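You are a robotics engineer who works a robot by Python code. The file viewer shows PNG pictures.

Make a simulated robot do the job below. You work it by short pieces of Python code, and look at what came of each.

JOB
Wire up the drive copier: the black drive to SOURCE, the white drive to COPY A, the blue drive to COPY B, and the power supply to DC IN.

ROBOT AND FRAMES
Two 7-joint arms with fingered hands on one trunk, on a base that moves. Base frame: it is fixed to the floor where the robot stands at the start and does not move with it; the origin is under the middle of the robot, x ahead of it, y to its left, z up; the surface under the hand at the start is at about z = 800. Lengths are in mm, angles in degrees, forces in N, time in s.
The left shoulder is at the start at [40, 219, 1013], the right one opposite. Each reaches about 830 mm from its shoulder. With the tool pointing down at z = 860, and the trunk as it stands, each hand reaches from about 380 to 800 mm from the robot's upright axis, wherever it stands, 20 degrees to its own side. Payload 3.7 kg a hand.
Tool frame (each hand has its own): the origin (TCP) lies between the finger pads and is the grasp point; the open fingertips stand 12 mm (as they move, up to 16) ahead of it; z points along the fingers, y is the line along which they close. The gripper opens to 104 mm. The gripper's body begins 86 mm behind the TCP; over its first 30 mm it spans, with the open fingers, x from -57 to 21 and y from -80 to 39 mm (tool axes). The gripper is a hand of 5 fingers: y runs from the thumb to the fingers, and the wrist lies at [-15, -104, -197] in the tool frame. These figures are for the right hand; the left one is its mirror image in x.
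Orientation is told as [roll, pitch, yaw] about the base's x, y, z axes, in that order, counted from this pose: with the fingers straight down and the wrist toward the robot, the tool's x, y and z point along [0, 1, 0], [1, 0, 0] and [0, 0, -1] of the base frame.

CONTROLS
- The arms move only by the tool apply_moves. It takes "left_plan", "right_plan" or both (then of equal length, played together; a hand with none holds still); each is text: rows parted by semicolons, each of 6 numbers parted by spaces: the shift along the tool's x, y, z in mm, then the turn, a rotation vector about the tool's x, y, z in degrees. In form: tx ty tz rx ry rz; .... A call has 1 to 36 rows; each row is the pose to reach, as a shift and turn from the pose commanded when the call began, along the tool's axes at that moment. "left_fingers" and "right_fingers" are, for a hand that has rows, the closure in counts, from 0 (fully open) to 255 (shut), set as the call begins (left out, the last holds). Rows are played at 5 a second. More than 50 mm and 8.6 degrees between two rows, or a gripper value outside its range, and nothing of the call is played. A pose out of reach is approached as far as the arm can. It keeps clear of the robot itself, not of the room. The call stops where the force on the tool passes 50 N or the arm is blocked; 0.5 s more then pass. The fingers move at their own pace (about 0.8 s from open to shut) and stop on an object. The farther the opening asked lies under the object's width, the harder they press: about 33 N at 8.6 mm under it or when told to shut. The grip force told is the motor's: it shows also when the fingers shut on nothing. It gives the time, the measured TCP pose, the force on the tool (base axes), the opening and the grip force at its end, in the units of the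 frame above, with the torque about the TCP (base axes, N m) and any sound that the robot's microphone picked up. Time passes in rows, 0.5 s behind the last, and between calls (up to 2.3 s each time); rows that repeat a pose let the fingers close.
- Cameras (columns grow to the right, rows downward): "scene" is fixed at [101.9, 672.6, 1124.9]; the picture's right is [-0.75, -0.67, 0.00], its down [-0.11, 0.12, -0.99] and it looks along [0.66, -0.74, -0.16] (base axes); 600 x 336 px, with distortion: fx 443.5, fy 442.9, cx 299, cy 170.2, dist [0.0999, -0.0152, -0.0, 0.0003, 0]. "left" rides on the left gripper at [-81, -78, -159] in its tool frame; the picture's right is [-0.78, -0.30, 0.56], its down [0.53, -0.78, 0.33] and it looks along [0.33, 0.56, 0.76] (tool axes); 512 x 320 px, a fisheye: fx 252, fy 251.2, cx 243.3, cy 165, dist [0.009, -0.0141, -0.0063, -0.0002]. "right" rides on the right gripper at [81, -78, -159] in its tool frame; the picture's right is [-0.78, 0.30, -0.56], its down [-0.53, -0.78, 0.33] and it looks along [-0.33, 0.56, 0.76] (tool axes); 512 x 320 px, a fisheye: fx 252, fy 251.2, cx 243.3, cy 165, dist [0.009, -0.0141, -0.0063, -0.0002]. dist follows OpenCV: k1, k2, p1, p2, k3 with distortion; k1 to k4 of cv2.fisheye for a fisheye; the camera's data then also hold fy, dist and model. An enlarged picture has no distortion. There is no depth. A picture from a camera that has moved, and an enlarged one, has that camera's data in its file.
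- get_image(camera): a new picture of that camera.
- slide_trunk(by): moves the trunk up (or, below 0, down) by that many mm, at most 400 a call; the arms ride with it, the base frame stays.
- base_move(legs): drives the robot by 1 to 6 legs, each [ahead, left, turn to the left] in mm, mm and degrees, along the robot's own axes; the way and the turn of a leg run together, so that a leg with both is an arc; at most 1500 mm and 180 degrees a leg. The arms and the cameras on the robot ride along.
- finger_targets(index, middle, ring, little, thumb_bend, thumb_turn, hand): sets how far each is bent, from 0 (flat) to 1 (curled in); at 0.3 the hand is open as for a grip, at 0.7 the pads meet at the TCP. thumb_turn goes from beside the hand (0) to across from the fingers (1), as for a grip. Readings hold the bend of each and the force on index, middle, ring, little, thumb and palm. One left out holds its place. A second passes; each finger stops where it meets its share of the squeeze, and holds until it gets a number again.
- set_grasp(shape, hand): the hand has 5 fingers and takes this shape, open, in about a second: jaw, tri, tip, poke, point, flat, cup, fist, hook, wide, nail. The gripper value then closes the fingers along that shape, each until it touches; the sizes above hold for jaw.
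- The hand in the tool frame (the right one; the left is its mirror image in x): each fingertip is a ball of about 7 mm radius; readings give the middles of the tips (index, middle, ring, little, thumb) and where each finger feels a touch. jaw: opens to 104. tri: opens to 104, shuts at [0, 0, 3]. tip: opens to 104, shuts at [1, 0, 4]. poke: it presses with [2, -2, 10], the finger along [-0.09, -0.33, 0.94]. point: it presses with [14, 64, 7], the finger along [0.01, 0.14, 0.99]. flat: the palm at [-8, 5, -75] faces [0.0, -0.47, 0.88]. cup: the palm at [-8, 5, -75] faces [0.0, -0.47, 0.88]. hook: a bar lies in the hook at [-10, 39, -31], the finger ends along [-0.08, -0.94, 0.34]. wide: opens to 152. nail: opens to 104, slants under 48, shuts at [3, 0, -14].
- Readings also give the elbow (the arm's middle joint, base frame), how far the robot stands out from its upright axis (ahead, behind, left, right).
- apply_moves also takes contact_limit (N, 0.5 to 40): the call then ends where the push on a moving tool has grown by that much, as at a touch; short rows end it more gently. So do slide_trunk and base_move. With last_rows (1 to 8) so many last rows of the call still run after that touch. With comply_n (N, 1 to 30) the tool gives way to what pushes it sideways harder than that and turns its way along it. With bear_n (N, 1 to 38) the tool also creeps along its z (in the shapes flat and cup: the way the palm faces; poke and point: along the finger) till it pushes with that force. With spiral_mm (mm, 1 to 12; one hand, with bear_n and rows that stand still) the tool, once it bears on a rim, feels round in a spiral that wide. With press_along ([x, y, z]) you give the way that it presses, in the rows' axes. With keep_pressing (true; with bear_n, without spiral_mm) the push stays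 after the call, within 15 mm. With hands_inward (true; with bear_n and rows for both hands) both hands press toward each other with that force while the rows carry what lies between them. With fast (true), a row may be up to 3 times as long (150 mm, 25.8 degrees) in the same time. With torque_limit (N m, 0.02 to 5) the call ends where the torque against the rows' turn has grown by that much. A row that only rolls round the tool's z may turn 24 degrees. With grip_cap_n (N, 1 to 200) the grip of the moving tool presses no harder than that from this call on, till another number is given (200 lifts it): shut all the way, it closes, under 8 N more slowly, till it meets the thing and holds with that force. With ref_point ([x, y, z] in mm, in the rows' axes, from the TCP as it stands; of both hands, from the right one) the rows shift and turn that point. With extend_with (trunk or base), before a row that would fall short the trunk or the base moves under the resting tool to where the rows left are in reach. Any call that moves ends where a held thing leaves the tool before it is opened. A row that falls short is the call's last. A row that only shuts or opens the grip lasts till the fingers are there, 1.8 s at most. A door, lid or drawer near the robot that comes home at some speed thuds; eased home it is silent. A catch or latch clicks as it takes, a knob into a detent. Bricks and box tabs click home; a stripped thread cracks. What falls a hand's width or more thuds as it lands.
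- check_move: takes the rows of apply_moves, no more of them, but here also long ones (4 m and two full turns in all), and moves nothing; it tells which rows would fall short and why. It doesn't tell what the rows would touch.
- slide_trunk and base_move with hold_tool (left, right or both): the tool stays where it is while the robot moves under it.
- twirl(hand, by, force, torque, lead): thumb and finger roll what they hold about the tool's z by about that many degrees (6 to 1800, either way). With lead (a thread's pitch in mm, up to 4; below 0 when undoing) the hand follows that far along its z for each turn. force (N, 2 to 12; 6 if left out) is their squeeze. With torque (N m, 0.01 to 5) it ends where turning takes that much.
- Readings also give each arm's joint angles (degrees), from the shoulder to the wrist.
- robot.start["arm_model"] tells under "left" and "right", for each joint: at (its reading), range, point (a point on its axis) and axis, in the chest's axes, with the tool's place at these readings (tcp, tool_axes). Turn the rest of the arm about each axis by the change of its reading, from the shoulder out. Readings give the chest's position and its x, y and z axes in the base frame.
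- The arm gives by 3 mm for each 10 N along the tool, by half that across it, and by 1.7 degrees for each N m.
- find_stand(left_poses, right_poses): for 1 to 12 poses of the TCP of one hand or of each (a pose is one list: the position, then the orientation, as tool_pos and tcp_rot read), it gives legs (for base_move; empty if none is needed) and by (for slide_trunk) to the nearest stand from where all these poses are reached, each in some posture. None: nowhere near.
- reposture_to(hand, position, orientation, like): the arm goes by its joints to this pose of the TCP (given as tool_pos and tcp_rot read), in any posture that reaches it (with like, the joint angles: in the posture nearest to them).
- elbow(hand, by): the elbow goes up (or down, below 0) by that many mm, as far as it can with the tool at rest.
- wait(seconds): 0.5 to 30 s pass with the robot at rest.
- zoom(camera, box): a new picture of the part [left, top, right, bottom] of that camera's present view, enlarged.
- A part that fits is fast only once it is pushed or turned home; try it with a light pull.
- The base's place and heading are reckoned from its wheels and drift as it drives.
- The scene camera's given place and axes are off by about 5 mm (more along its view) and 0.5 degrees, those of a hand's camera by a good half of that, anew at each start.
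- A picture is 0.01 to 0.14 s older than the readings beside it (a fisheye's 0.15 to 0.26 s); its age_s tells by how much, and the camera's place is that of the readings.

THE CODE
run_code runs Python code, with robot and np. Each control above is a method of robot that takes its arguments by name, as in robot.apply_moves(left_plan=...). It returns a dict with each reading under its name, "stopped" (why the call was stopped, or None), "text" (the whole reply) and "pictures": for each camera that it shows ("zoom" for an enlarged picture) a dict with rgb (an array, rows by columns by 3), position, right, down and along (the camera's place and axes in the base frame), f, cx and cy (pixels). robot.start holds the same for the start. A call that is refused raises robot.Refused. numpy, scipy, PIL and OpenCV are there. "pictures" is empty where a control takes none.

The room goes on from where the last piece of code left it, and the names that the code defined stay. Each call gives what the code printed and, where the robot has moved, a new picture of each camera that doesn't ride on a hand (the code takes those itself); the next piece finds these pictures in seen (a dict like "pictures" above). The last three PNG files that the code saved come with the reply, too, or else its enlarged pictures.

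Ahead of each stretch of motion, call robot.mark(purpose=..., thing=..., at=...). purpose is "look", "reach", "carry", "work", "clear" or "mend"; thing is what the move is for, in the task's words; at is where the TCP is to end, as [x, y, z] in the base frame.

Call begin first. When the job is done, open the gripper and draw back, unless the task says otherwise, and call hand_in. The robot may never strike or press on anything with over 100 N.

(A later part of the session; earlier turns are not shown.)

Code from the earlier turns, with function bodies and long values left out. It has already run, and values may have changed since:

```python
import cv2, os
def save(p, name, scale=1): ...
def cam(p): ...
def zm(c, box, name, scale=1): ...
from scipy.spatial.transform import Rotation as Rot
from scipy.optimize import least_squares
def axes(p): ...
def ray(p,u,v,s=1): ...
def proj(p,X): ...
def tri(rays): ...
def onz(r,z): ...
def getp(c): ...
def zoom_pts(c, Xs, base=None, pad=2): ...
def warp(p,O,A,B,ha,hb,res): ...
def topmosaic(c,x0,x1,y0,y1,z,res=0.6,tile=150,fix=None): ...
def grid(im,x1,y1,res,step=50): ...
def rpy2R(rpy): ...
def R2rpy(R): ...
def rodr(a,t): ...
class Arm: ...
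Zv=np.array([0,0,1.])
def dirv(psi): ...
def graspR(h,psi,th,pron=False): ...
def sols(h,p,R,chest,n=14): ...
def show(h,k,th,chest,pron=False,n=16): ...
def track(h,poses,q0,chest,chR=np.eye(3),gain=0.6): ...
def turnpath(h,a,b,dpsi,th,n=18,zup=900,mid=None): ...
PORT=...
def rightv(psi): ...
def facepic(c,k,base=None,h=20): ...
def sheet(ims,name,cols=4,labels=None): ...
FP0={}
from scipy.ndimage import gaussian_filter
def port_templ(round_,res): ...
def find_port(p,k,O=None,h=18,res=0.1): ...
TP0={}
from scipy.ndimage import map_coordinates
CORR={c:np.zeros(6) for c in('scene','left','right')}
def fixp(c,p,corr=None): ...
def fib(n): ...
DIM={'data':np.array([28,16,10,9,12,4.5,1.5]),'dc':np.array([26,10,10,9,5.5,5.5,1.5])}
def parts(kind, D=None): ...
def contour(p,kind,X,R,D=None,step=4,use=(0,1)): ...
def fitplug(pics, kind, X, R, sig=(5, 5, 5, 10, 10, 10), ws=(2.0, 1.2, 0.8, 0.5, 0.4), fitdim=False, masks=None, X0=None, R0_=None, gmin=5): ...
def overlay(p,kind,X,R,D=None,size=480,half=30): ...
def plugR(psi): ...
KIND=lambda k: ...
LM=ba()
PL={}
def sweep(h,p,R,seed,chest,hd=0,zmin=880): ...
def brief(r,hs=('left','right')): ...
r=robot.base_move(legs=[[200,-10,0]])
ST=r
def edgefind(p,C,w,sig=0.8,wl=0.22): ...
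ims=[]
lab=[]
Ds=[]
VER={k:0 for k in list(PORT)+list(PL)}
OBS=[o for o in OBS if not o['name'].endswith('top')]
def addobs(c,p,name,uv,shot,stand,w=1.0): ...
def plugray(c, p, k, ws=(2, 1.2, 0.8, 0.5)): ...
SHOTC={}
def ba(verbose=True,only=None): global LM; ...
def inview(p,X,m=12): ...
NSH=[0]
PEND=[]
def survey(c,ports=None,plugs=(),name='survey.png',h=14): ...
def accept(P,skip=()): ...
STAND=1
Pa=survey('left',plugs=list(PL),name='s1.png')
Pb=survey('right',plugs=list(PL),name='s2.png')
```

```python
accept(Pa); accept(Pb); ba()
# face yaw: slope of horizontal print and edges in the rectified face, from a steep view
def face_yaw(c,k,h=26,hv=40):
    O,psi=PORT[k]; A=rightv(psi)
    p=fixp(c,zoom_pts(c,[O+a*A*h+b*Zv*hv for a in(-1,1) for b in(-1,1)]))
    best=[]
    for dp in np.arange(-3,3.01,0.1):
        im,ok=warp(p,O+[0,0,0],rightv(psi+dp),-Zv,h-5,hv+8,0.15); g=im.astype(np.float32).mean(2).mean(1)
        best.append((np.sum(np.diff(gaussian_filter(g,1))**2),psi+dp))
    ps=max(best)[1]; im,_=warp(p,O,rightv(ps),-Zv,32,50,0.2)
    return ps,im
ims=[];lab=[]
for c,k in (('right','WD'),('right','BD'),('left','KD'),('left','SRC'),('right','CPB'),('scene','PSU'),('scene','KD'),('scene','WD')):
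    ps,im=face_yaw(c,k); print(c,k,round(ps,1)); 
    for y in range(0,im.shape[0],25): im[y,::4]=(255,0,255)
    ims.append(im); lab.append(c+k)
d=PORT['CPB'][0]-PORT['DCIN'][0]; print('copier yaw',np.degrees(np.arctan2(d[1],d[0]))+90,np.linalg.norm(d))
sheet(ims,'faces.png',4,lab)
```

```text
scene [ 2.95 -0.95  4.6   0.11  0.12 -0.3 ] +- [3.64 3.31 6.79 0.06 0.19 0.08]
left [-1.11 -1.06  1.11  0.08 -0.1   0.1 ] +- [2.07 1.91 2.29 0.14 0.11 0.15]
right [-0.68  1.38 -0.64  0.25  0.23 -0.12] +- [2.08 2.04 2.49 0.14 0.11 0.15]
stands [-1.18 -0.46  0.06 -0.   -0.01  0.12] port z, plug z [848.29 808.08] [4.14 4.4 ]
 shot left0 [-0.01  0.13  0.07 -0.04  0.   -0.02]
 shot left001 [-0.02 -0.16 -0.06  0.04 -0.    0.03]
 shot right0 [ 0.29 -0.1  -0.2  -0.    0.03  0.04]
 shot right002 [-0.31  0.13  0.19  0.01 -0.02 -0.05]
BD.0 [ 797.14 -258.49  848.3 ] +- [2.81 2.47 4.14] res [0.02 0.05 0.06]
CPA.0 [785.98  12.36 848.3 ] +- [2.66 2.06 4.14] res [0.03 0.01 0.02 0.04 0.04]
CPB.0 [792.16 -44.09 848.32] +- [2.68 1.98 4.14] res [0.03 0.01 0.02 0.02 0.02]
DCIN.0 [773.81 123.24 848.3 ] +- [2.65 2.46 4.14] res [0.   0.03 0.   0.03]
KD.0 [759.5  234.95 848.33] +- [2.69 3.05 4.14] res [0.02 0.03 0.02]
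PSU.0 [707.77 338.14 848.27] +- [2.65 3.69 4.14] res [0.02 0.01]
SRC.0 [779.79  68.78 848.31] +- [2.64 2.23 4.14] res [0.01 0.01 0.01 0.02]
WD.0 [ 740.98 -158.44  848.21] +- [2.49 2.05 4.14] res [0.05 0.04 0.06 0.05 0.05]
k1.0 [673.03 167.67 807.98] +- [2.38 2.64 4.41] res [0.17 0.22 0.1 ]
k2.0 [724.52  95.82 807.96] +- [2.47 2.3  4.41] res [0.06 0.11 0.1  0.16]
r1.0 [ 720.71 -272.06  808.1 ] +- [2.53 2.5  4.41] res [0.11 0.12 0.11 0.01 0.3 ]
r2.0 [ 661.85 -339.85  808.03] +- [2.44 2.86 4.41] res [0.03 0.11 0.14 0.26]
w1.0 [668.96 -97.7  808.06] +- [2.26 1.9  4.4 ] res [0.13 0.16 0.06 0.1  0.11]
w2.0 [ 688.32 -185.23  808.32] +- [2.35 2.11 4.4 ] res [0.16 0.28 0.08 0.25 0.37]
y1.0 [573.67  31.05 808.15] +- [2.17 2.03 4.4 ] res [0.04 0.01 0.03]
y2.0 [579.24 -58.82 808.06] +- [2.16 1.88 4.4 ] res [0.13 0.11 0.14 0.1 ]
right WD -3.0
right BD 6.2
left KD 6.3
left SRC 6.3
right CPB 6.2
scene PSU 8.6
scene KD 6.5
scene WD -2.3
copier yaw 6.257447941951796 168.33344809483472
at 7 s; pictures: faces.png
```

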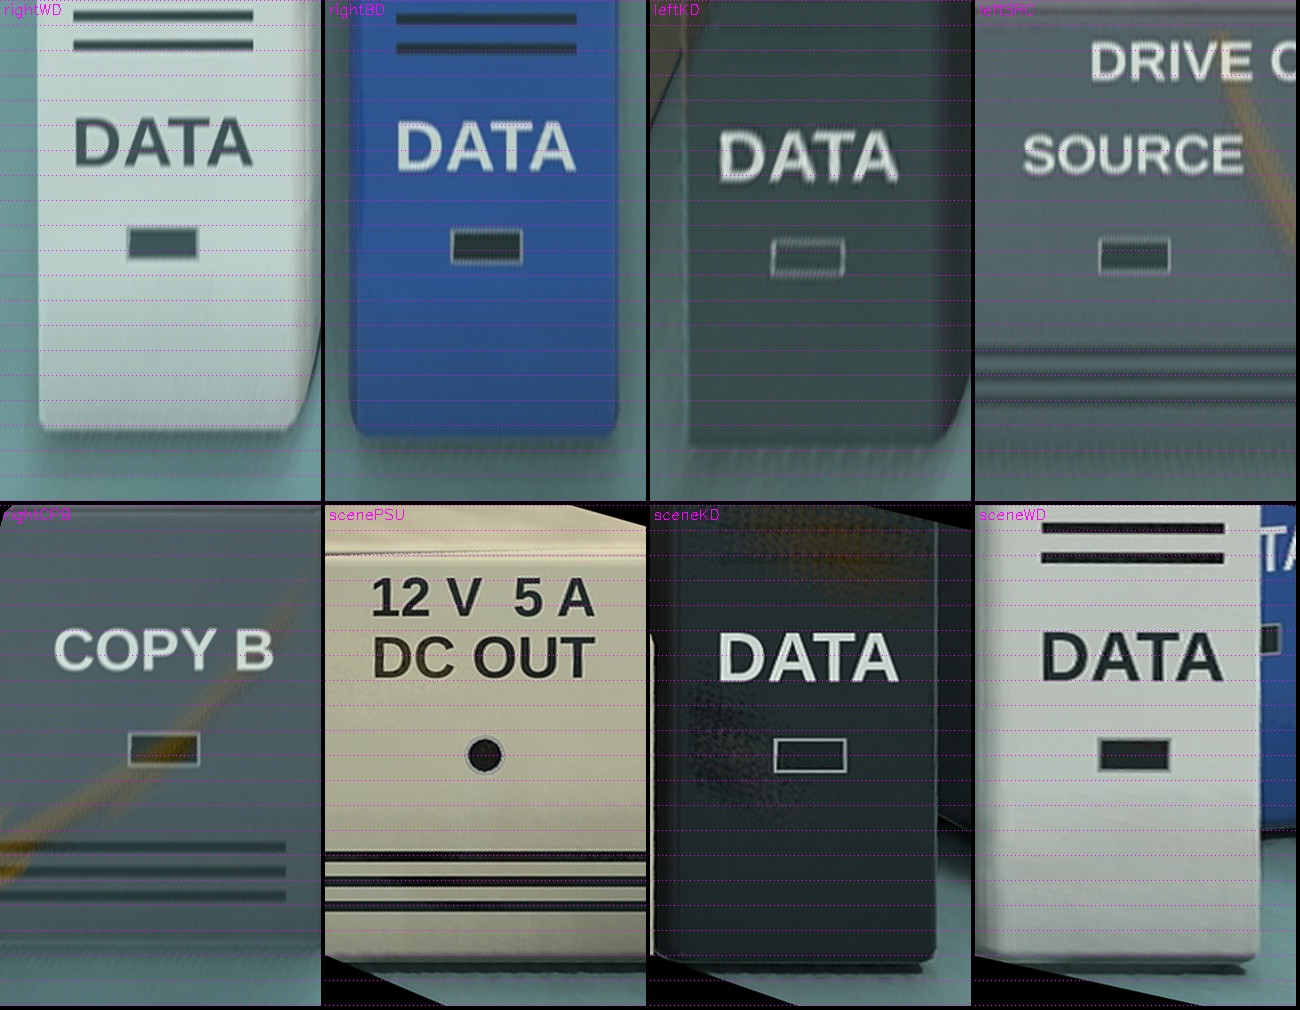

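```python
from scipy.interpolate import CubicSpline, PchipInterpolator
for k,v in dict(KD=6.3,SRC=6.25,CPA=6.25,CPB=6.25,DCIN=6.25,WD=-2.9,BD=6.2,PSU=8.6).items(): PORT[k][1]=v
def pose(h,r=None):
    r=r or ST; return np.array(r[h+'_tool_pos'],float), rpy2R(r[h+'_tcp_rot'])
def rows(p0,R0_,poses):
    return '; '.join(' '.join('%.2f'%v for v in np.r_[R0_.T@(p-p0),np.degrees(Rot.from_matrix(R0_.T@R).as_rotvec())]) for p,R in poses)
def spline(keys,maxd=42,maxa=8.0,ease=True):
    # keys: [(p,R)]; smooth path through them, evenly paced with soft ends
    from scipy.spatial.transform import RotationSpline
    P=np.array([k[0] for k in keys],float); Rs=Rot.from_matrix([k[1] for k in keys])
    seg=[max(np.linalg.norm(P[i+1]-P[i])/maxd,np.degrees((Rs[i].inv()*Rs[i+1]).magnitude())/maxa,1e-3) for i in range(len(P)-1)]
    t=np.r_[0,np.cumsum(seg)]; cs=CubicSpline(t,P,bc_type='natural') if len(P)>2 else (lambda u:P[0]+np.outer(u/t[-1],P[1]-P[0]))
    q=Rs.as_quat()
    for i in range(1,len(q)):
        if q[i]@q[i-1]<0: q[i]=-q[i]
    qs=PchipInterpolator(t,q); u=np.linspace(0,t[-1],400); PP=cs(u); RR=Rot.from_quat(qs(u))
    c=np.r_[0,np.cumsum(np.maximum(np.linalg.norm(np.diff(PP,axis=0),axis=1)/maxd,np.degrees((RR[:-1].inv()*RR[1:]).magnitude())/maxa))]
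    for n in range(max(1,int(c[-1])),200):
        w=np.ones(n)
        if ease and n>=4: w[0]=0.5; w[-2]=0.7; w[-1]=0.35
        if c[-1]/w.sum()<=1: break
    uu=np.interp(np.cumsum(w)/w.sum()*c[-1],c,u)
    return list(zip(cs(uu),Rot.from_quat(qs(uu)).as_matrix()))
def hdg(R): return np.degrees(np.arctan2(R[1,0],R[0,0]))
TH=28
def grip_pose(h,X,psi,th=TH,back=2.5,up=0.0,tipz=3.5):
    # fingertip centres 'back' mm behind the body's centre and 2.3 mm over it
    R=graspR(h,psi,th); c=X-dirv(psi)*back+Zv*(2.3+up); return c-R@np.array([0,0,tipz]),R
def cnt(gap): return int(round((104-gap)/104*255))
p0,R0c=pose('left'); psi2=hdg(PL['y2'][1])%360
g=grip_pose('left',PL['y2'][0],psi2,up=40)
pathA=spline([(p0,R0c),((p0+g[0])/2+[-15,0,15],Rot.from_matrix([R0c,g[1]]).mean().as_matrix()),g])
def carry_y2(gp):
    O,ps=PORT['KD']; pre=grip_pose('left',O-dirv(ps)*(22.5+12),ps)
    return spline([gp,(gp[0]+[5,3,55],graspR('left',psi2+8,TH)),(np.array([610,30,975.]),graspR('left',psi2+60,TH)),(np.array([640,150,985.]),graspR('left',psi2+120,TH)),(np.array([680,218,900.]),graspR('left',psi2+170,TH)),pre])
pathB=carry_y2(grip_pose('left',PL['y2'][0],psi2))
print(len(pathA),len(pathB))
seq=pathA[2::3]+[pathA[-1],grip_pose('left',PL['y2'][0],psi2)]+pathB[1::2]+[pathB[-1],grip_pose('left',PORT['KD'][0]-dirv(6.3)*13.5,6.3)]
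print(robot.check_move(left_plan=rows(p0,R0c,seq))['text'])
o=track('left',seq,ST['left_joint angles'],np.array(ST['chest position']))
for (p,R),x in zip(seq,o): print(np.round(p),np.round(x[0]),'%.1f m=%.0f'%(x[1],x[3]),np.round(x[4]))
```

```text
13 25
every row is in reach
left fingertips at the last pose, as now bent (base frame): [[735.0, 292.0, 853.0], [711.0, 227.0, 892.0], [694.0, 222.0, 892.0], [680.0, 220.0, 892.0], [748.0, 175.0, 853.0]]
[ 672.   93. 1108.] [ 97.  44. -79. 112.  78. -78.  54.] 0.0 m=32 [ 480.  415. 1241.]
[ 633.   42. 1031.] [ 83.  42. -77. 112.  82. -67.  35.] 0.0 m=32 [ 487.  407. 1180.]
[604.  -9. 944.] [ 66.  33. -73. 101.  89. -63.   6.] 0.0 m=43 [ 496.  365. 1100.]
[586. -53. 864.] [ 55.  19. -69.  80.  96. -70. -25.] 0.0 m=42 [ 495.  293. 1037.]
[583. -58. 853.] [ 54.  16. -68.  77.  96. -72. -29.] 0.0 m=39 [ 494.  280. 1029.]
[583. -58. 813.] [ 50.  14. -68.  71.  94. -71. -34.] 0.0 m=37 [ 484.  270. 1011.]
[589. -55. 875.] [ 53.  21. -66.  85.  92. -68. -17.] 0.0 m=44 [ 487.  303. 1029.]
[596. -37. 931.] [ 55.  29. -64. 100.  86. -63.   6.] 0.0 m=44 [ 479.  349. 1051.]
[601. -11. 958.] [ 56.  38. -63. 111.  77. -59.  28.] 0.0 m=33 [ 462.  389. 1067.]
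[608.  21. 972.] [ 56.  45. -63. 120.  65. -58.  49.] 0.0 m=24 [ 440.  422. 1080.]
[617.  57. 982.] [ 55.  51. -61. 127.  54. -61.  68.] 0.0 m=17 [ 419.  445. 1091.]
[627.  89. 988.] [ 54.  54. -61. 132.  44. -68.  85.] 0.0 m=12 [ 407.  456. 1097.]
[635. 119. 989.] [ 54.  55. -62. 136.  36. -79. 101.] 0.0 m=8 [ 405.  458. 1098.]
[640. 148. 985.] [ 55.  54. -64. 137.  30. -91. 115.] 0.0 m=7 [ 410.  454. 1096.]
[640. 174. 974.] [  54.   51.  -66.  136.   25. -103.  127.] 0.0 m=8 [ 419.  443. 1086.]
[646. 195. 952.] [  47.   44.  -62.  132.   17. -115.  134.] 0.0 m=0 [ 422.  418. 1050.]
[670. 214. 913.] [  20.   17.  -30.  119.  -22. -115.  106.] 2.9 m=0 [362. 292. 924.]
[712. 228. 864.] [ 17.  -8.  -9. 100. -48. -97.  99.] 0.0 m=15 [348. 160. 911.]
[721. 231. 854.] [ 18.  -8.  -9.  96. -49. -96. 102.] 0.0 m=15 [357. 159. 915.]
[742. 233. 854.] [ 22.  -8.  -9.  91. -47. -96. 103.] 0.0 m=15 [375. 163. 922.]
at 7 s; pictures: scene
```

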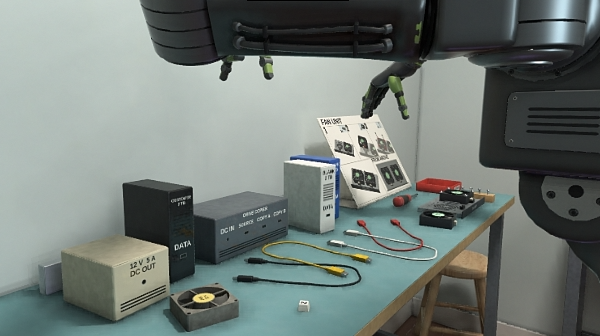

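```python
LOG=[]
def move(h,poses,fingers=None,quiet=False,**kw):
    global ST
    p0,R0c=pose(h); a={h+'_plan':rows(p0,R0c,poses)}
    if fingers is not None: a[h+'_fingers']=int(fingers)
    r=robot.apply_moves(**a,**kw); ST=r; LOG.append(r)
    if not quiet:
        brief(r,(h,)); p,R=pose(h); print('  err',p-poses[-1][0],np.degrees(Rot.from_matrix(R@poses[-1][1].T).as_rotvec()))
    return r
robot.mark(purpose='reach',thing='yellow data cable plug, for the black drive',at=[583,-58,812])
r=move('left',pathA,cnt(36))
save(getp('left'),'l1.png',2)
Pa=survey('left',plugs=list(PL),name='s1.png')
```

```text
t 10.2 stopped: None | chest [199.8, -12.1, 1203.9] robot [196.8, -8.8, 0.2]
  left [582.1, -57.3, 854.9] [-28.1, -0.3, -85.2] F [0.2, -0.2, -0.4] Tq [-0.01, 0.0, 0.03] gap 33.9 grip 0.1 
    q [51.7, 16.1, -64.6, 77.8, 93.5, -74.5, -28.5] elbow [485.7, 279.9, 1019.1] tips [0.6, 25.0, 4.0] [-0.5, -24.5, 2.7] ff [0.0, 0.0, 0.0, 0.1, 0.1, 0.0]
  > left joints allow a turn about the tool's z of: [60.0, -180.0]
  err [-1.27  1.19  1.45] [-0.31  0.08  0.21]
left CPB score 0.10 [6.  9.5] cos 0.71
left WD score 0.98 [-0.96  2.74] cos 0.57
left BD score 0.30 [1.36 1.87] cos 0.47
left y2 [-1.31  1.65 -0.  ] (89, 0.02039158687894842)
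left w1 [-2.   -3.22  0.02] (12, 0.1305209820627039)
numpy/_core/fromnumeric.py:3860: RuntimeWarning: Mean of empty slice.
  return _methods._mean(a, axis=axis, dtype=dtype,
numpy/_core/_methods.py:144: RuntimeWarning: invalid value encountered in scalar divide
  ret = ret.dtype.type(ret / rcount)
left w2 [0. 0. 0.] (0, nan)
left r1 [-1.57  3.57 -0.  ] (104, 0.05487641823997766)
left r2 [-0.68  3.25  0.01] (102, 0.08025463396164398)
at 10 s; pictures: scene, l1.png, s1.png
```

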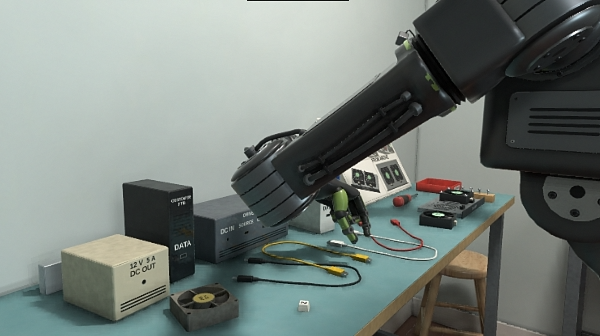

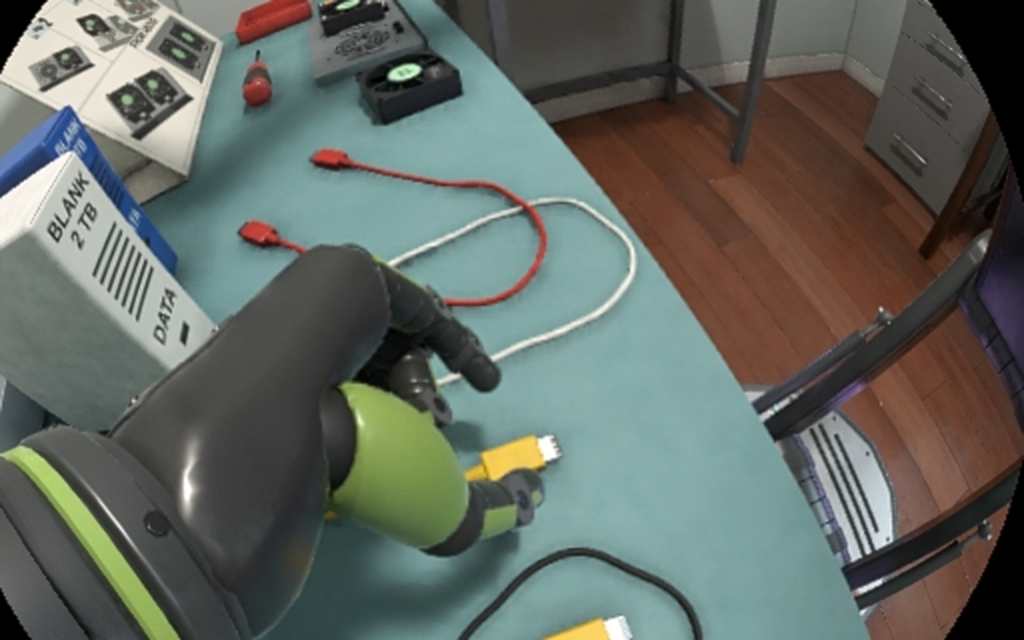

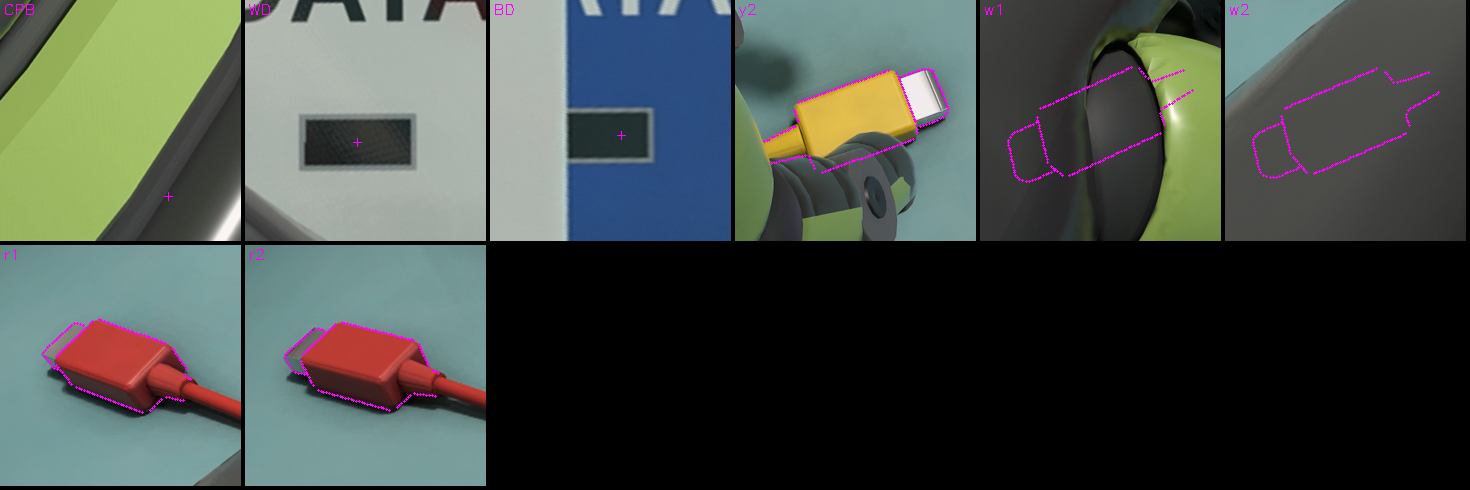

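```python
accept(Pa,skip=('w1','w2','r1','r2')); ba(only=('y2','WD','KD'))
Pa=survey('left',ports=[],plugs=['r1','r2'],name='s1.png'); 
sh=[o['shot'] for o in OBS if o['c']=='left'][-1]
accept([(c,p,k,uv,sh,s,w,ok) for c,p,k,uv,_,s,w,ok in Pa]); ba(only=('y2','WD','KD','r1','r2'))
def tipsW(h,r=None):
    r=r or ST; p,R=pose(h,r); t=np.array(r[h+'_fingertips']); return p+t[[0,4]]@R.T
def tipview(c,h,half=45,size=700,extra=None):
    W=tipsW(h); X=W.mean(0); b=getp(c); M=axes(b)
    p=fixp(c,zoom_pts(c,[X+a*M[0]*half+b_*M[1]*half for a in(-1,1) for b_ in(-1,1)],b))
    cc=proj(p,X); sc=p['f']/((X-p['position'])@axes(p)[2]); k=size/(2*half*sc)
    A=np.array([[k,0,size/2-k*cc[0]],[0,k,size/2-k*cc[1]]]); im=cv2.warpAffine(np.asarray(p['rgb']).astype(np.uint8),A,(size,size),flags=cv2.INTER_CUBIC)
    for w in W:
        v=w-p['position']; v/=np.linalg.norm(v); e1=np.cross(v,Zv); e1/=np.linalg.norm(e1); e2=np.cross(v,e1)
        for a in np.linspace(0,2*np.pi,36,endpoint=False):
            u=A@np.r_[proj(p,w+7*(np.cos(a)*e1+np.sin(a)*e2)),1]; cv2.circle(im,(int(round(u[0])),int(round(u[1]))),1,(0,255,255),-1)
    if extra:
        for kind,Xp,Rp in extra:
            for q in contour(p,kind,Xp,Rp,step=max(1.5,sc*0.7),use=(0,1,2))[:,4:6]:
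                u=A@np.r_[q,1]; cv2.circle(im,(int(round(u[0])),int(round(u[1]))),1,(255,0,255),-1)
    return im
sheet([tipview('left','left'),tipview('scene','left')],'tips.png',2)
```

```text
scene [ 2.66  0.68 -0.95  0.06  0.08 -0.36] +- [2.41 2.36 2.44 0.06 0.18 0.07]
left [-2.09 -1.5   1.9  -0.03 -0.05  0.16] +- [1.   1.37 1.45 0.12 0.1  0.15]
right [-0.34  1.77  0.52  0.23  0.2  -0.15] +- [1.67 1.26 1.48 0.14 0.1  0.14]
stands [-2.48 -0.81  0.08 -0.01 -0.01  0.15] port z, plug z [844.93 804.64] [2.39 2.44]
 shot left001 [ 0.05 -0.12  0.04  0.02 -0.01 -0.  ]
 shot left003 [-0.02 -0.05 -0.03  0.01  0.01  0.05]
 shot right0 [ 0.33 -0.08 -0.18 -0.    0.04  0.05]
 shot right002 [-0.34  0.13  0.19  0.01 -0.03 -0.06]
KD.0 [760.15 237.19 844.97] +- [0.97 1.36 2.39] res [0.02 0.03 0.02]
WD.0 [ 741.79 -158.64  844.87] +- [1.32 0.99 2.38] res [0.06 0.02 0.07 0.03 0.06 0.06]
y2.0 [578.88 -58.62 804.71] +- [0.9  0.76 2.44] res [0.09 0.17 0.13 0.15 0.17]
left r1 [0.13 0.25 0.  ] (103, 0.057128907679799)
left r2 [ 0.44 -0.04 -0.  ] (104, 0.060054741839082604)
scene [ 3.12  0.9  -1.24  0.06  0.05 -0.37] +- [2.21 2.31 2.34 0.06 0.17 0.06]
left [-2.11 -1.55  2.02 -0.07 -0.05  0.14] +- [0.99 1.36 1.41 0.09 0.1  0.14]
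right [-0.24  1.74  0.76  0.24  0.18 -0.18] +- [1.65 1.23 1.39 0.14 0.1  0.13]
stands [-2.56 -0.92  0.09 -0.01 -0.01  0.15] port z, plug z [844.61 804.32] [2.29 2.36]
 shot left001 [ 0.06 -0.11  0.06  0.02 -0.01 -0.  ]
 shot left003 [-0.02 -0.05 -0.03  0.    0.01  0.06]
 shot right0 [ 0.33 -0.08 -0.19 -0.01  0.04  0.05]
 shot right002 [-0.34  0.13  0.2   0.01 -0.03 -0.06]
KD.0 [760.02 237.33 844.64] +- [0.93 1.31 2.3 ] res [0.02 0.03 0.02]
WD.0 [ 741.88 -158.67  844.56] +- [1.29 0.96 2.29] res [0.06 0.02 0.06 0.03 0.05 0.05]
r1.0 [ 721.52 -273.04  804.28] +- [1.53 1.13 2.36] res [0.1  0.11 0.09 0.03 0.33 0.04]
r2.0 [ 662.41 -341.36  804.29] +- [1.59 1.25 2.36] res [0.01 0.1  0.17 0.25 0.08]
y2.0 [578.85 -58.69 804.39] +- [0.89 0.74 2.35] res [0.09 0.15 0.14 0.14 0.13]
at 10 s; pictures: s1.png, tips.png
```

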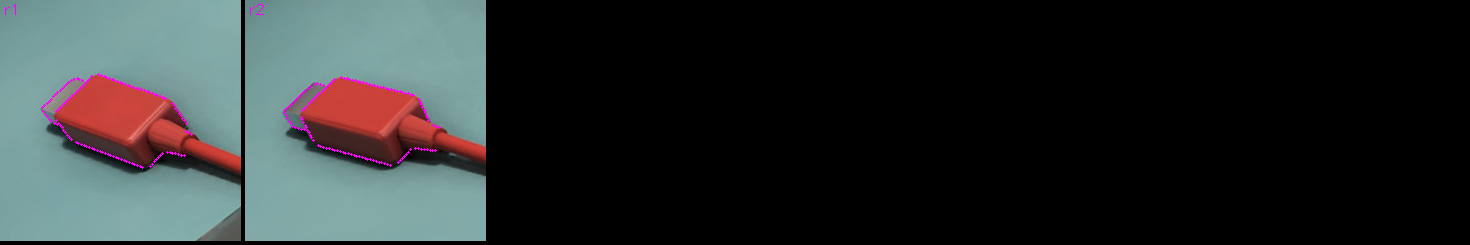

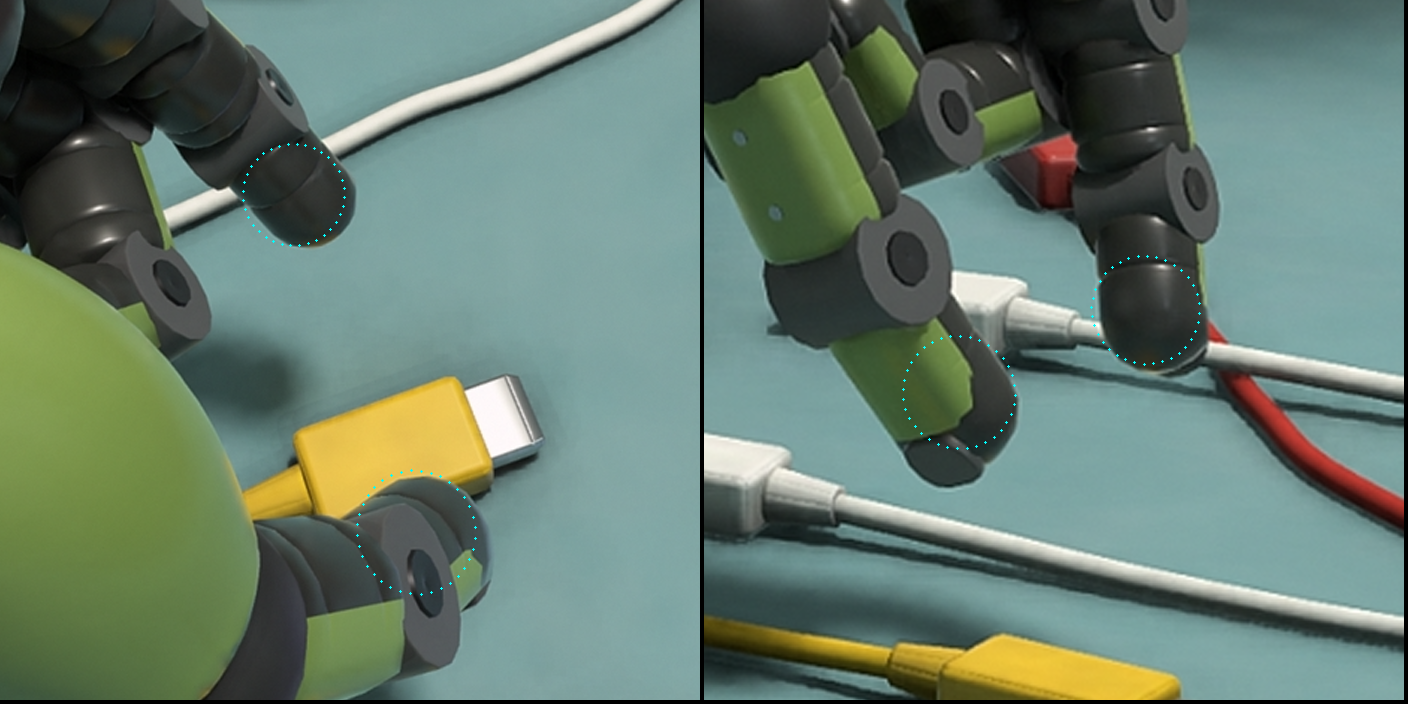

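```python
sheet([tipview('scene','left',half=32,size=1000)],'tips.png',1)
print(tipsW('left'), ST['left_bend'])
print(ST['text'])
```

```text
[[582.84 -82.35 851.22]
 [578.34 -33.04 852.63]] [0.56, 0.93, 0.95, 0.96, 0.57, 1.0]
time: 10.2
left_tool_pos: [582.1, -57.3, 854.9]
left_tcp_rot: [-28.1, -0.3, -85.2]
left_contact_force: [0.2, -0.2, -0.4]
left_torque: [-0.01, 0.0, 0.03]
left_finger_gap: 33.9
left_finger_force: 0.1
left_shape: tip
left_bend: [0.56, 0.93, 0.95, 0.96, 0.57, 1.0]
left_finger forces: [0.0, 0.0, 0.0, 0.1, 0.1, 0.0]
left_fingertips: [[0.6, 25.0, 4.0], [9.5, -3.9, -46.8], [25.0, -6.8, -54.9], [36.5, -7.3, -61.9], [-0.5, -24.5, 2.7]]
left_joint angles: [51.7, 16.1, -64.6, 77.8, 93.5, -74.5, -28.5]
left_elbow: [485.7, 279.9, 1019.1]
right_tool_pos: [701.1, -333.8, 1082.9]
right_tcp_rot: [0.1, 0.1, 0.1]
right_contact_force: [0.6, 0.7, -0.1]
right_torque: [0.03, -0.01, -0.01]
right_finger_gap: 103.8
right_finger_force: 0.1
right_shape: jaw
right_bend: [0.3, 0.3, 0.3, 0.3, 0.3, 0.97]
right_finger forces: [0.0, 0.1, 0.1, 0.0, 0.0, 0.0]
right_fingertips: [[5.5, 58.1, 3.0], [-11.4, 59.4, 4.0], [-28.0, 58.9, -0.6], [-43.1, 57.1, -18.9], [-0.3, -58.9, 1.9]]
right_joint angles: [-27.1, 128.5, 20.7, 109.7, -88.9, 39.6, -132.4]
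right_elbow: [345.1, -473.0, 1376.4]
left joints allow a turn about the tool's z of: [60.0, -180.0]
trunk travel left (down, up): [-442.0, 29.0]
robot x, y, heading: [196.8, -8.8, 0.2]
stands out: [580.0, 313.0, 365.0, 544.0]
chest position: [199.8, -12.1, 1203.9]
chest axes: [[1.0, 0.0017, -0.0024], [-0.0017, 1.0, 0.0014], [0.0024, -0.0014, 1.0]]
at 10 s; pictures: tips.png
```

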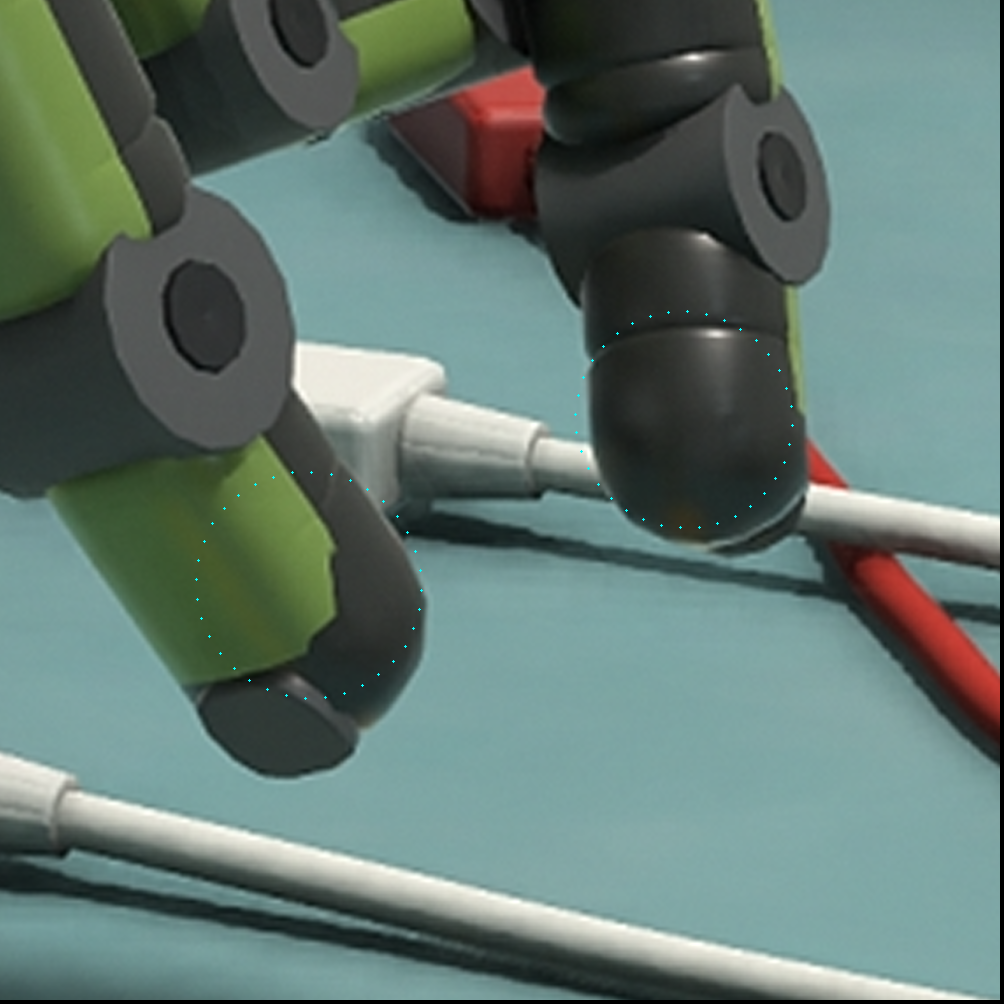

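```python
def lin(a,b,n): 
    k=Rot.from_matrix(b[1]@a[1].T).as_rotvec()
    s=np.arange(1,n+1)/n if np.isscalar(n) else np.array(n)
    return [(a[0]+(b[0]-a[0])*t,Rot.from_rotvec(k*t).as_matrix()@a[1]) for t in s]
psi2=hdg(PL['y2'][1])%360; print(psi2)
g=grip_pose('left',PL['y2'][0],psi2,up=10)
r=move('left',lin(pose('left'),g,[0.35,0.75,1.0]))
g2=grip_pose('left',PL['y2'][0],psi2,up=-2)
r=move('left',lin(pose('left'),g2,12),contact_limit=2.5)
print(tipsW('left'))
ex=[('data',)+PL['y2']]
sheet([tipview('left','left',half=32,extra=ex),tipview('scene','left',half=32,extra=ex)],'tips.png',2)
```

```text
184.5943875833822
t 11.2 stopped: None | chest [199.8, -12.1, 1203.9] robot [196.8, -8.8, 0.2]
  left [582.0, -57.5, 819.9] [-27.9, 0.2, -85.8] F [-0.1, -0.6, 0.2] Tq [0.0, 0.02, -0.02] gap 33.9 grip 0.1 
    q [49.7, 14.1, -65.6, 72.6, 92.2, -73.2, -33.2] elbow [480.8, 270.0, 1010.1] tips [0.6, 25.0, 4.0] [-0.5, -24.5, 2.7] ff [0.1, 0.1, 0.0, 0.0, 0.1, 0.0]
  > left joints allow a turn about the tool's z of: [50.0, -170.0]
  err [-0.98  0.86  0.12] [ 0.21 -0.08 -0.39]
t 13.6 stopped: stopped in row 10 (left hand): the force on the tool changed by as much as was asked; the commanded pose now lies on the row's line, as far along as the tool got | chest [199.8, -12.2, 1203.9] robot [196.8, -8.8, 0.2]
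  left [582.7, -58.1, 812.2] [-27.8, 0.2, -85.8] F [-0.3, -0.1, 0.4] Tq [0.0, 0.01, 0.01] gap 34.3 grip 0.1 
    q [49.2, 13.7, -65.6, 71.4, 92.0, -72.8, -34.2] elbow [479.5, 267.0, 1006.4] tips [0.6, 25.0, 4.0] [-0.5, -24.5, 2.7] ff [0.1, 0.0, 0.1, 0.0, 0.4, 0.0]
  > left_touch: [-, -, -, -, [6.1, -27.3, 11.5]]
  > left joints allow a turn about the tool's z of: [50.0, -170.0]
  > stopped in row 10 (left hand): the force on the tool changed by as much as was asked; the commanded pose now lies on the row's line, as far along as the tool got
  err [-0.28  0.26  4.42] [ 0.21 -0.18 -0.39]
[[583.2  -83.12 808.29]
 [579.21 -33.78 810.13]]
at 14 s; pictures: scene, tips.png
```

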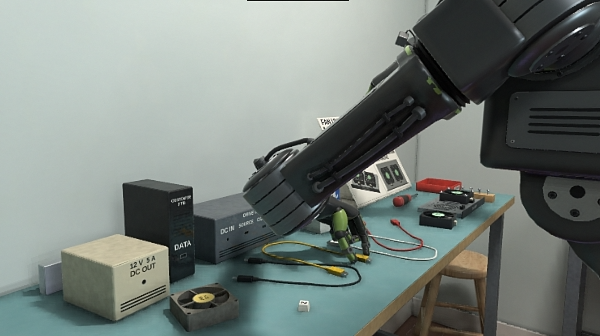

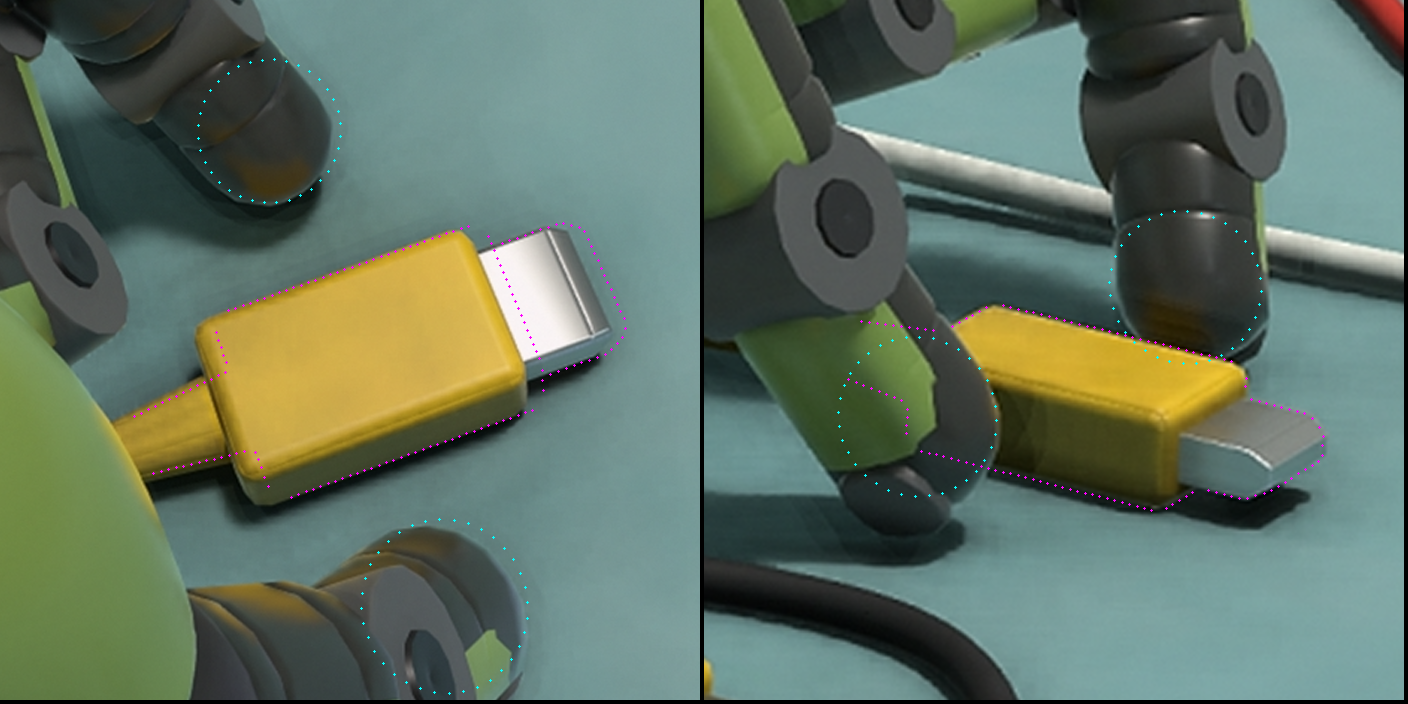

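```python
# mount of each hand camera as the robot reports it, from the pictures at rest
MOUNT={}
for h,pic in(('left',FP0['left','SRC']),('right',FP0['right','SRC'])):
    p,R=pose(h,robot.start); MOUNT[h]=(R.T@(np.array(pic['position'])-p), axes(pic)@R); print(h,MOUNT[h][0]); print(MOUNT[h][1])
def pose_cam(h,pic=None):
    pic=pic or getp(h); R=axes(pic).T@MOUNT[h][1]; return np.array(pic['position'])-R@MOUNT[h][0],R
print(pose_cam('left')[0],R2rpy(pose_cam('left')[1]),pose('left')[0])
r=move('left',[pose('left')]*3,255)
print(pose_cam('left')[0],R2rpy(pose_cam('left')[1]))
print(tipsW('left'))
sheet([tipview('left','left',half=32,extra=ex),tipview('scene','left',half=32,extra=ex)],'tips.png',2)
```

```text
left [ -82.45  -77.37 -159.81]
[[-0.78 -0.3   0.56]
 [ 0.54 -0.78  0.33]
 [ 0.33  0.56  0.76]]
right [  81.87  -78.2  -157.36]
[[-0.78  0.3  -0.56]
 [-0.54 -0.78  0.33]
 [-0.33  0.55  0.76]]
[584.6  -57.01 810.99] [-27.78   0.37 -85.61] [582.7 -58.1 812.2]
t 14.7 stopped: None | chest [199.7, -12.3, 1203.9] robot [196.8, -8.8, 0.2]
  left [582.8, -58.1, 812.7] [-27.8, 0.2, -85.8] F [-0.5, -1.6, 1.6] Tq [0.01, 0.01, 0.01] gap 7.9 grip 23.2 
    q [49.2, 13.7, -65.6, 71.4, 92.1, -72.9, -34.2] elbow [479.5, 267.0, 1006.4] tips [-1.1, 12.0, 5.1] [0.5, -15.6, 3.5] ff [3.8, 0.0, 0.0, 0.0, 3.4, 0.1]
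  > left_mean force: [0.03, -0.32, 1.14]
  > left_touch: [[-0.7, 8.6, 6.2], -, -, -, [0.8, -12.1, 5.0]]
  > right_mean force: [0.16, 0.03, -0.11]
  > left joints allow a turn about the tool's z of: [50.0, -170.0]
  err [0.1 0.  0.5] [0. 0. 0.]
[584.68 -56.95 811.3 ] [-27.81   0.43 -85.6 ]
[[580.34 -70.3  808.66]
 [580.47 -42.62 809.43]]
at 15 s; pictures: scene, tips.png
```

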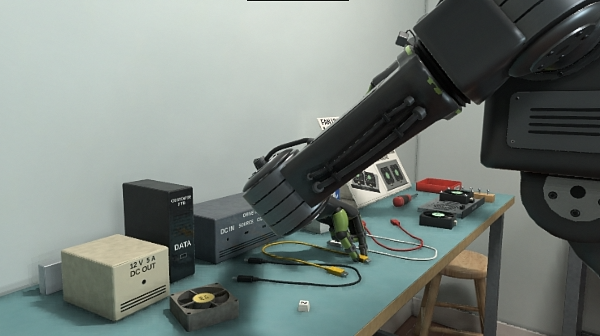

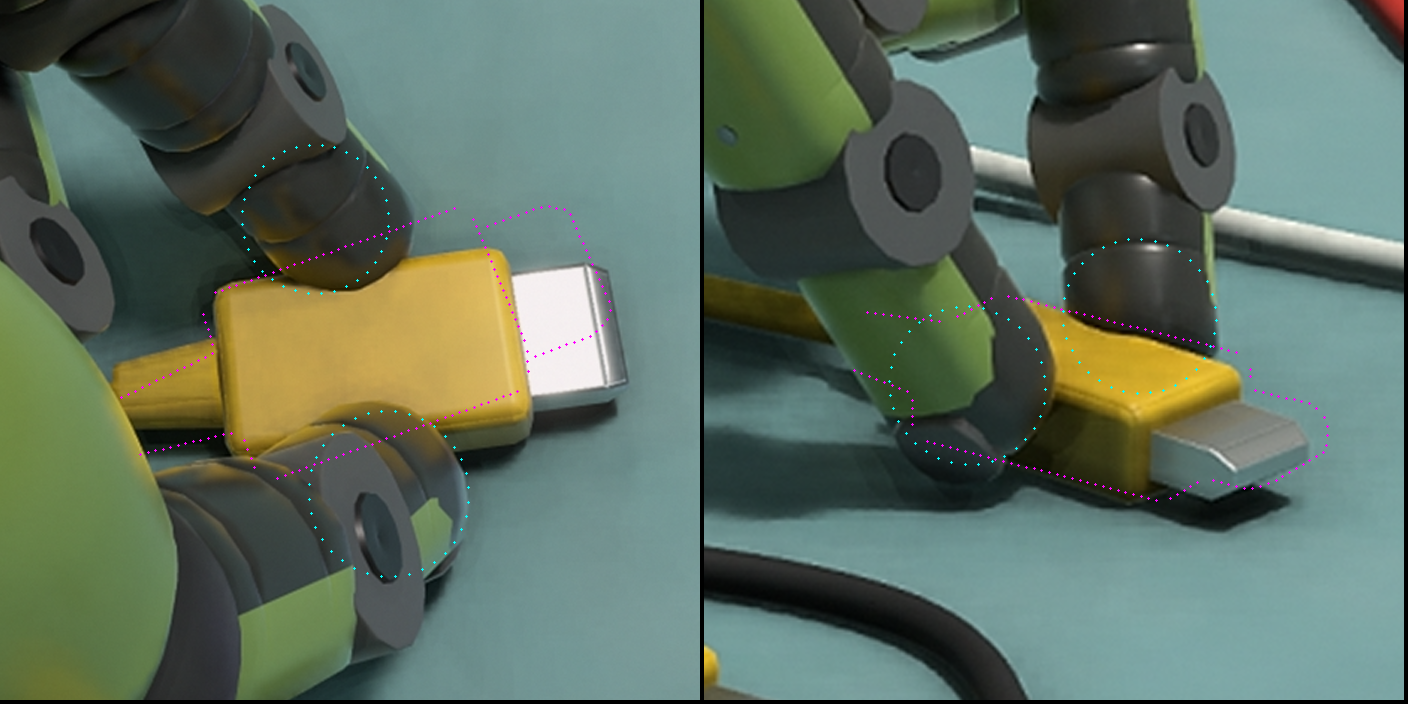

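```python
for h,s in(('left',-1),('right',1)): MOUNT[h]=(np.array([81.*s,-78,-159]),MOUNT[h][1])
r=robot.wait(seconds=0.5); ST=r; brief(r,('left',)); print(r['left_bend'],pose_cam('left')[0])
def closeup(c,X,half=30,b=None):
    b=b or getp(c); M=axes(b); return fixp(c,zoom_pts(c,[X+a*M[0]*half+b_*M[1]*half for a in(-1,1) for b_ in(-1,1)],b))
X=PL['y2'][0]+[0,1.5,0]; pics=[closeup('left',X),closeup('scene',X)]
X1,R1,D,st=fitplug(pics,'data',X,plugR(173),sig=(3,3,1,5,5,10),ws=(3,2,1.2,0.8,0.5))
print(X1,Rot.from_matrix(R1).as_euler('xyz',degrees=True),st)
ex=[('data',X1,R1)]
sheet([tipview('left','left',half=32,extra=ex),tipview('scene','left',half=32,extra=ex)],'tips.png',2)
```

```text
t 15.8 stopped: None | chest [199.5, -12.0, 1203.9] robot [196.8, -8.8, 0.2]
  left [582.5, -57.7, 812.4] [-27.8, 0.2, -85.8] F [0.0, 1.0, 1.8] Tq [-0.03, 0.02, -0.03] gap 6.4 grip 31.2 
    q [49.2, 13.7, -65.6, 71.3, 92.0, -72.9, -34.2] elbow [479.5, 267.0, 1006.4] tips [-1.1, 12.0, 5.1] [0.8, -11.7, 1.7] ff [30.6, 0.0, 0.0, 0.0, 31.5, 0.0]
  > left_mean force: [-0.73, 1.21, 1.74]
  > left_touch: [[0.0, 8.8, 4.8], -, -, -, [0.6, -7.8, 3.3]]
  > right_mean force: [0.04, -0.21, 0.34]
[0.64, 0.99, 1.0, 1.0, 0.65, 1.0] [583.55 -57.32 812.58]
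[580.95 -57.88 804.82] [ -2.85  -0.53 176.  ] (160, 0.06648269272204288)
at 16 s; pictures: scene, tips.png
```

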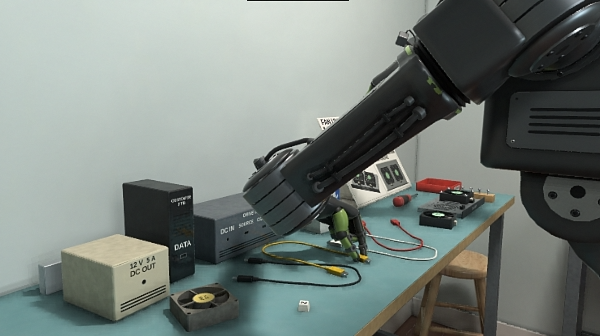

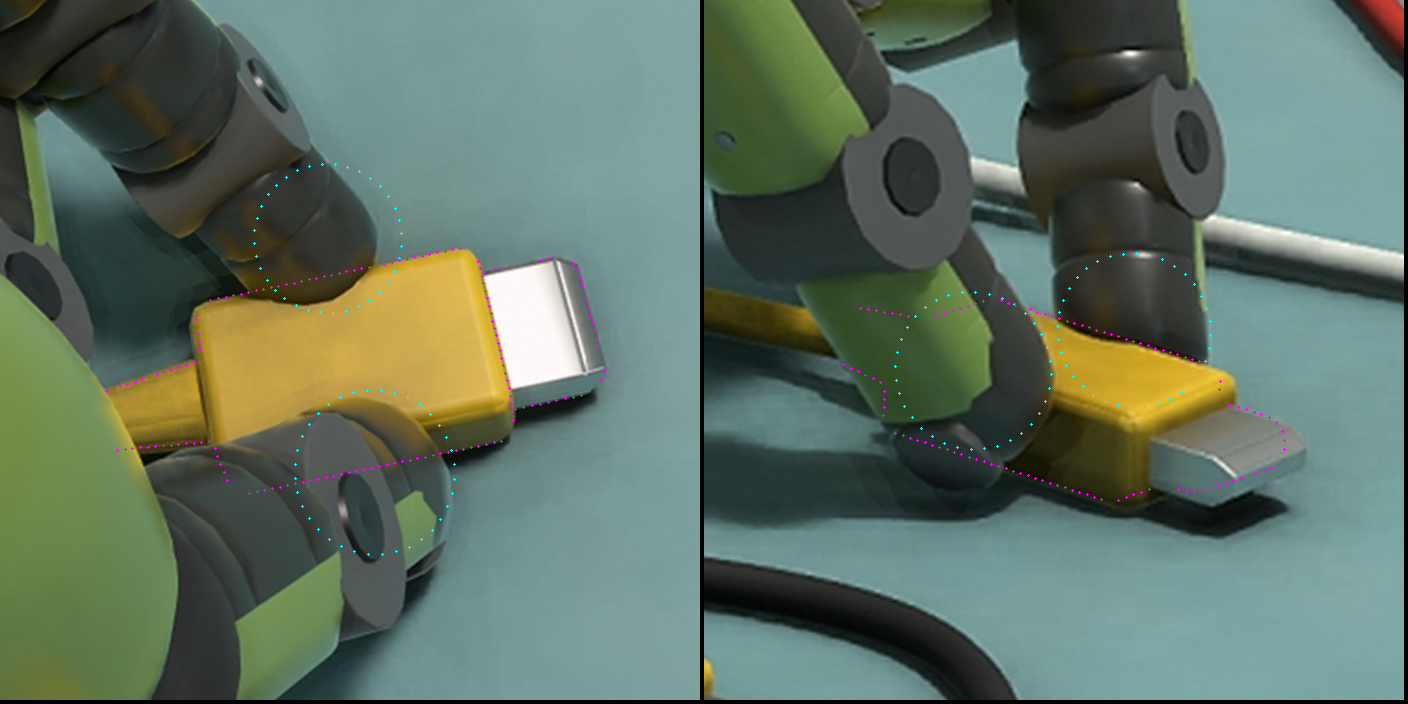

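```python
def inhand(h,kind,Xt,Rt,ws=(2,1.2,0.8,0.5,0.4),sig=(3,3,1.5,6,8,10),b=None):
    # plug pose in the tool frame, from that hand's camera alone (no arm-pose noise in it)
    b=b or getp(h); p,R=pose_cam(h,b); q=closeup(h,p+R@Xt,30,b)
    p,R=pose_cam(h,b)
    X1,R1,D,st=fitplug([q],kind,p+R@Xt,R@Rt,sig=sig,ws=ws)
    return R.T@(X1-p),R.T@R1,st,overlay(q,kind,X1,R1,size=600,half=26),(X1,R1)
def eul(R): return Rot.from_matrix(R).as_euler('xyz',degrees=True)
pc,Rc=pose_cam('left')
Xt,Rt,st,im0,W=inhand('left','data',Rc.T@(X1-pc),Rc.T@plugR(176),sig=(3,3,0.7,2,2,5)); print(Xt,W[0],eul(W[1]),st)
IH={'left':(Xt,Rt)}
robot.mark(purpose='carry',thing='yellow data cable plug, to the black drive',at=[742,235,850])
p,R=pose('left'); r=move('left',lin((p,R),(p+[2,1,30],R),[0.2,0.6,1]))
Xt,Rt,st,im1,W=inhand('left','data',*IH['left']); print(Xt,W[0],eul(W[1]),st)
sheet([im0,im1,tipview('scene','left',half=32,size=600)],'tips.png',3)
```

```text
[ 0.87 -0.07  7.01] [581.05 -57.4  805.97] [ -1.38   0.38 176.3 ] (94, 0.05562207562497877)
t 16.8 stopped: None | chest [199.8, -12.1, 1203.9] robot [196.8, -8.8, 0.2]
  left [585.0, -56.9, 842.2] [-27.8, 0.2, -85.8] F [-0.3, 0.0, -1.2] Tq [0.01, -0.02, -0.01] gap 7.0 grip 21.8 
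    q [51.1, 15.0, -64.5, 75.4, 92.6, -74.9, -30.4] elbow [483.1, 272.5, 1019.4] tips [-1.2, 1.9, 2.3] [-2.2, -8.1, 0.6] ff [0.1, 0.0, 0.1, 0.1, 0.1, 0.0]
  > left joints allow a turn about the tool's z of: [60.0, -180.0]
  err [ 0.5 -0.2 -0.2] [0. 0. 0.]
[ 0.4 -1.7  7.5] [581.4  -54.87 837.27] [  -6.83   10.74 -179.74] (41, 0.08343109541734671)
at 17 s; pictures: scene, tips.png
```

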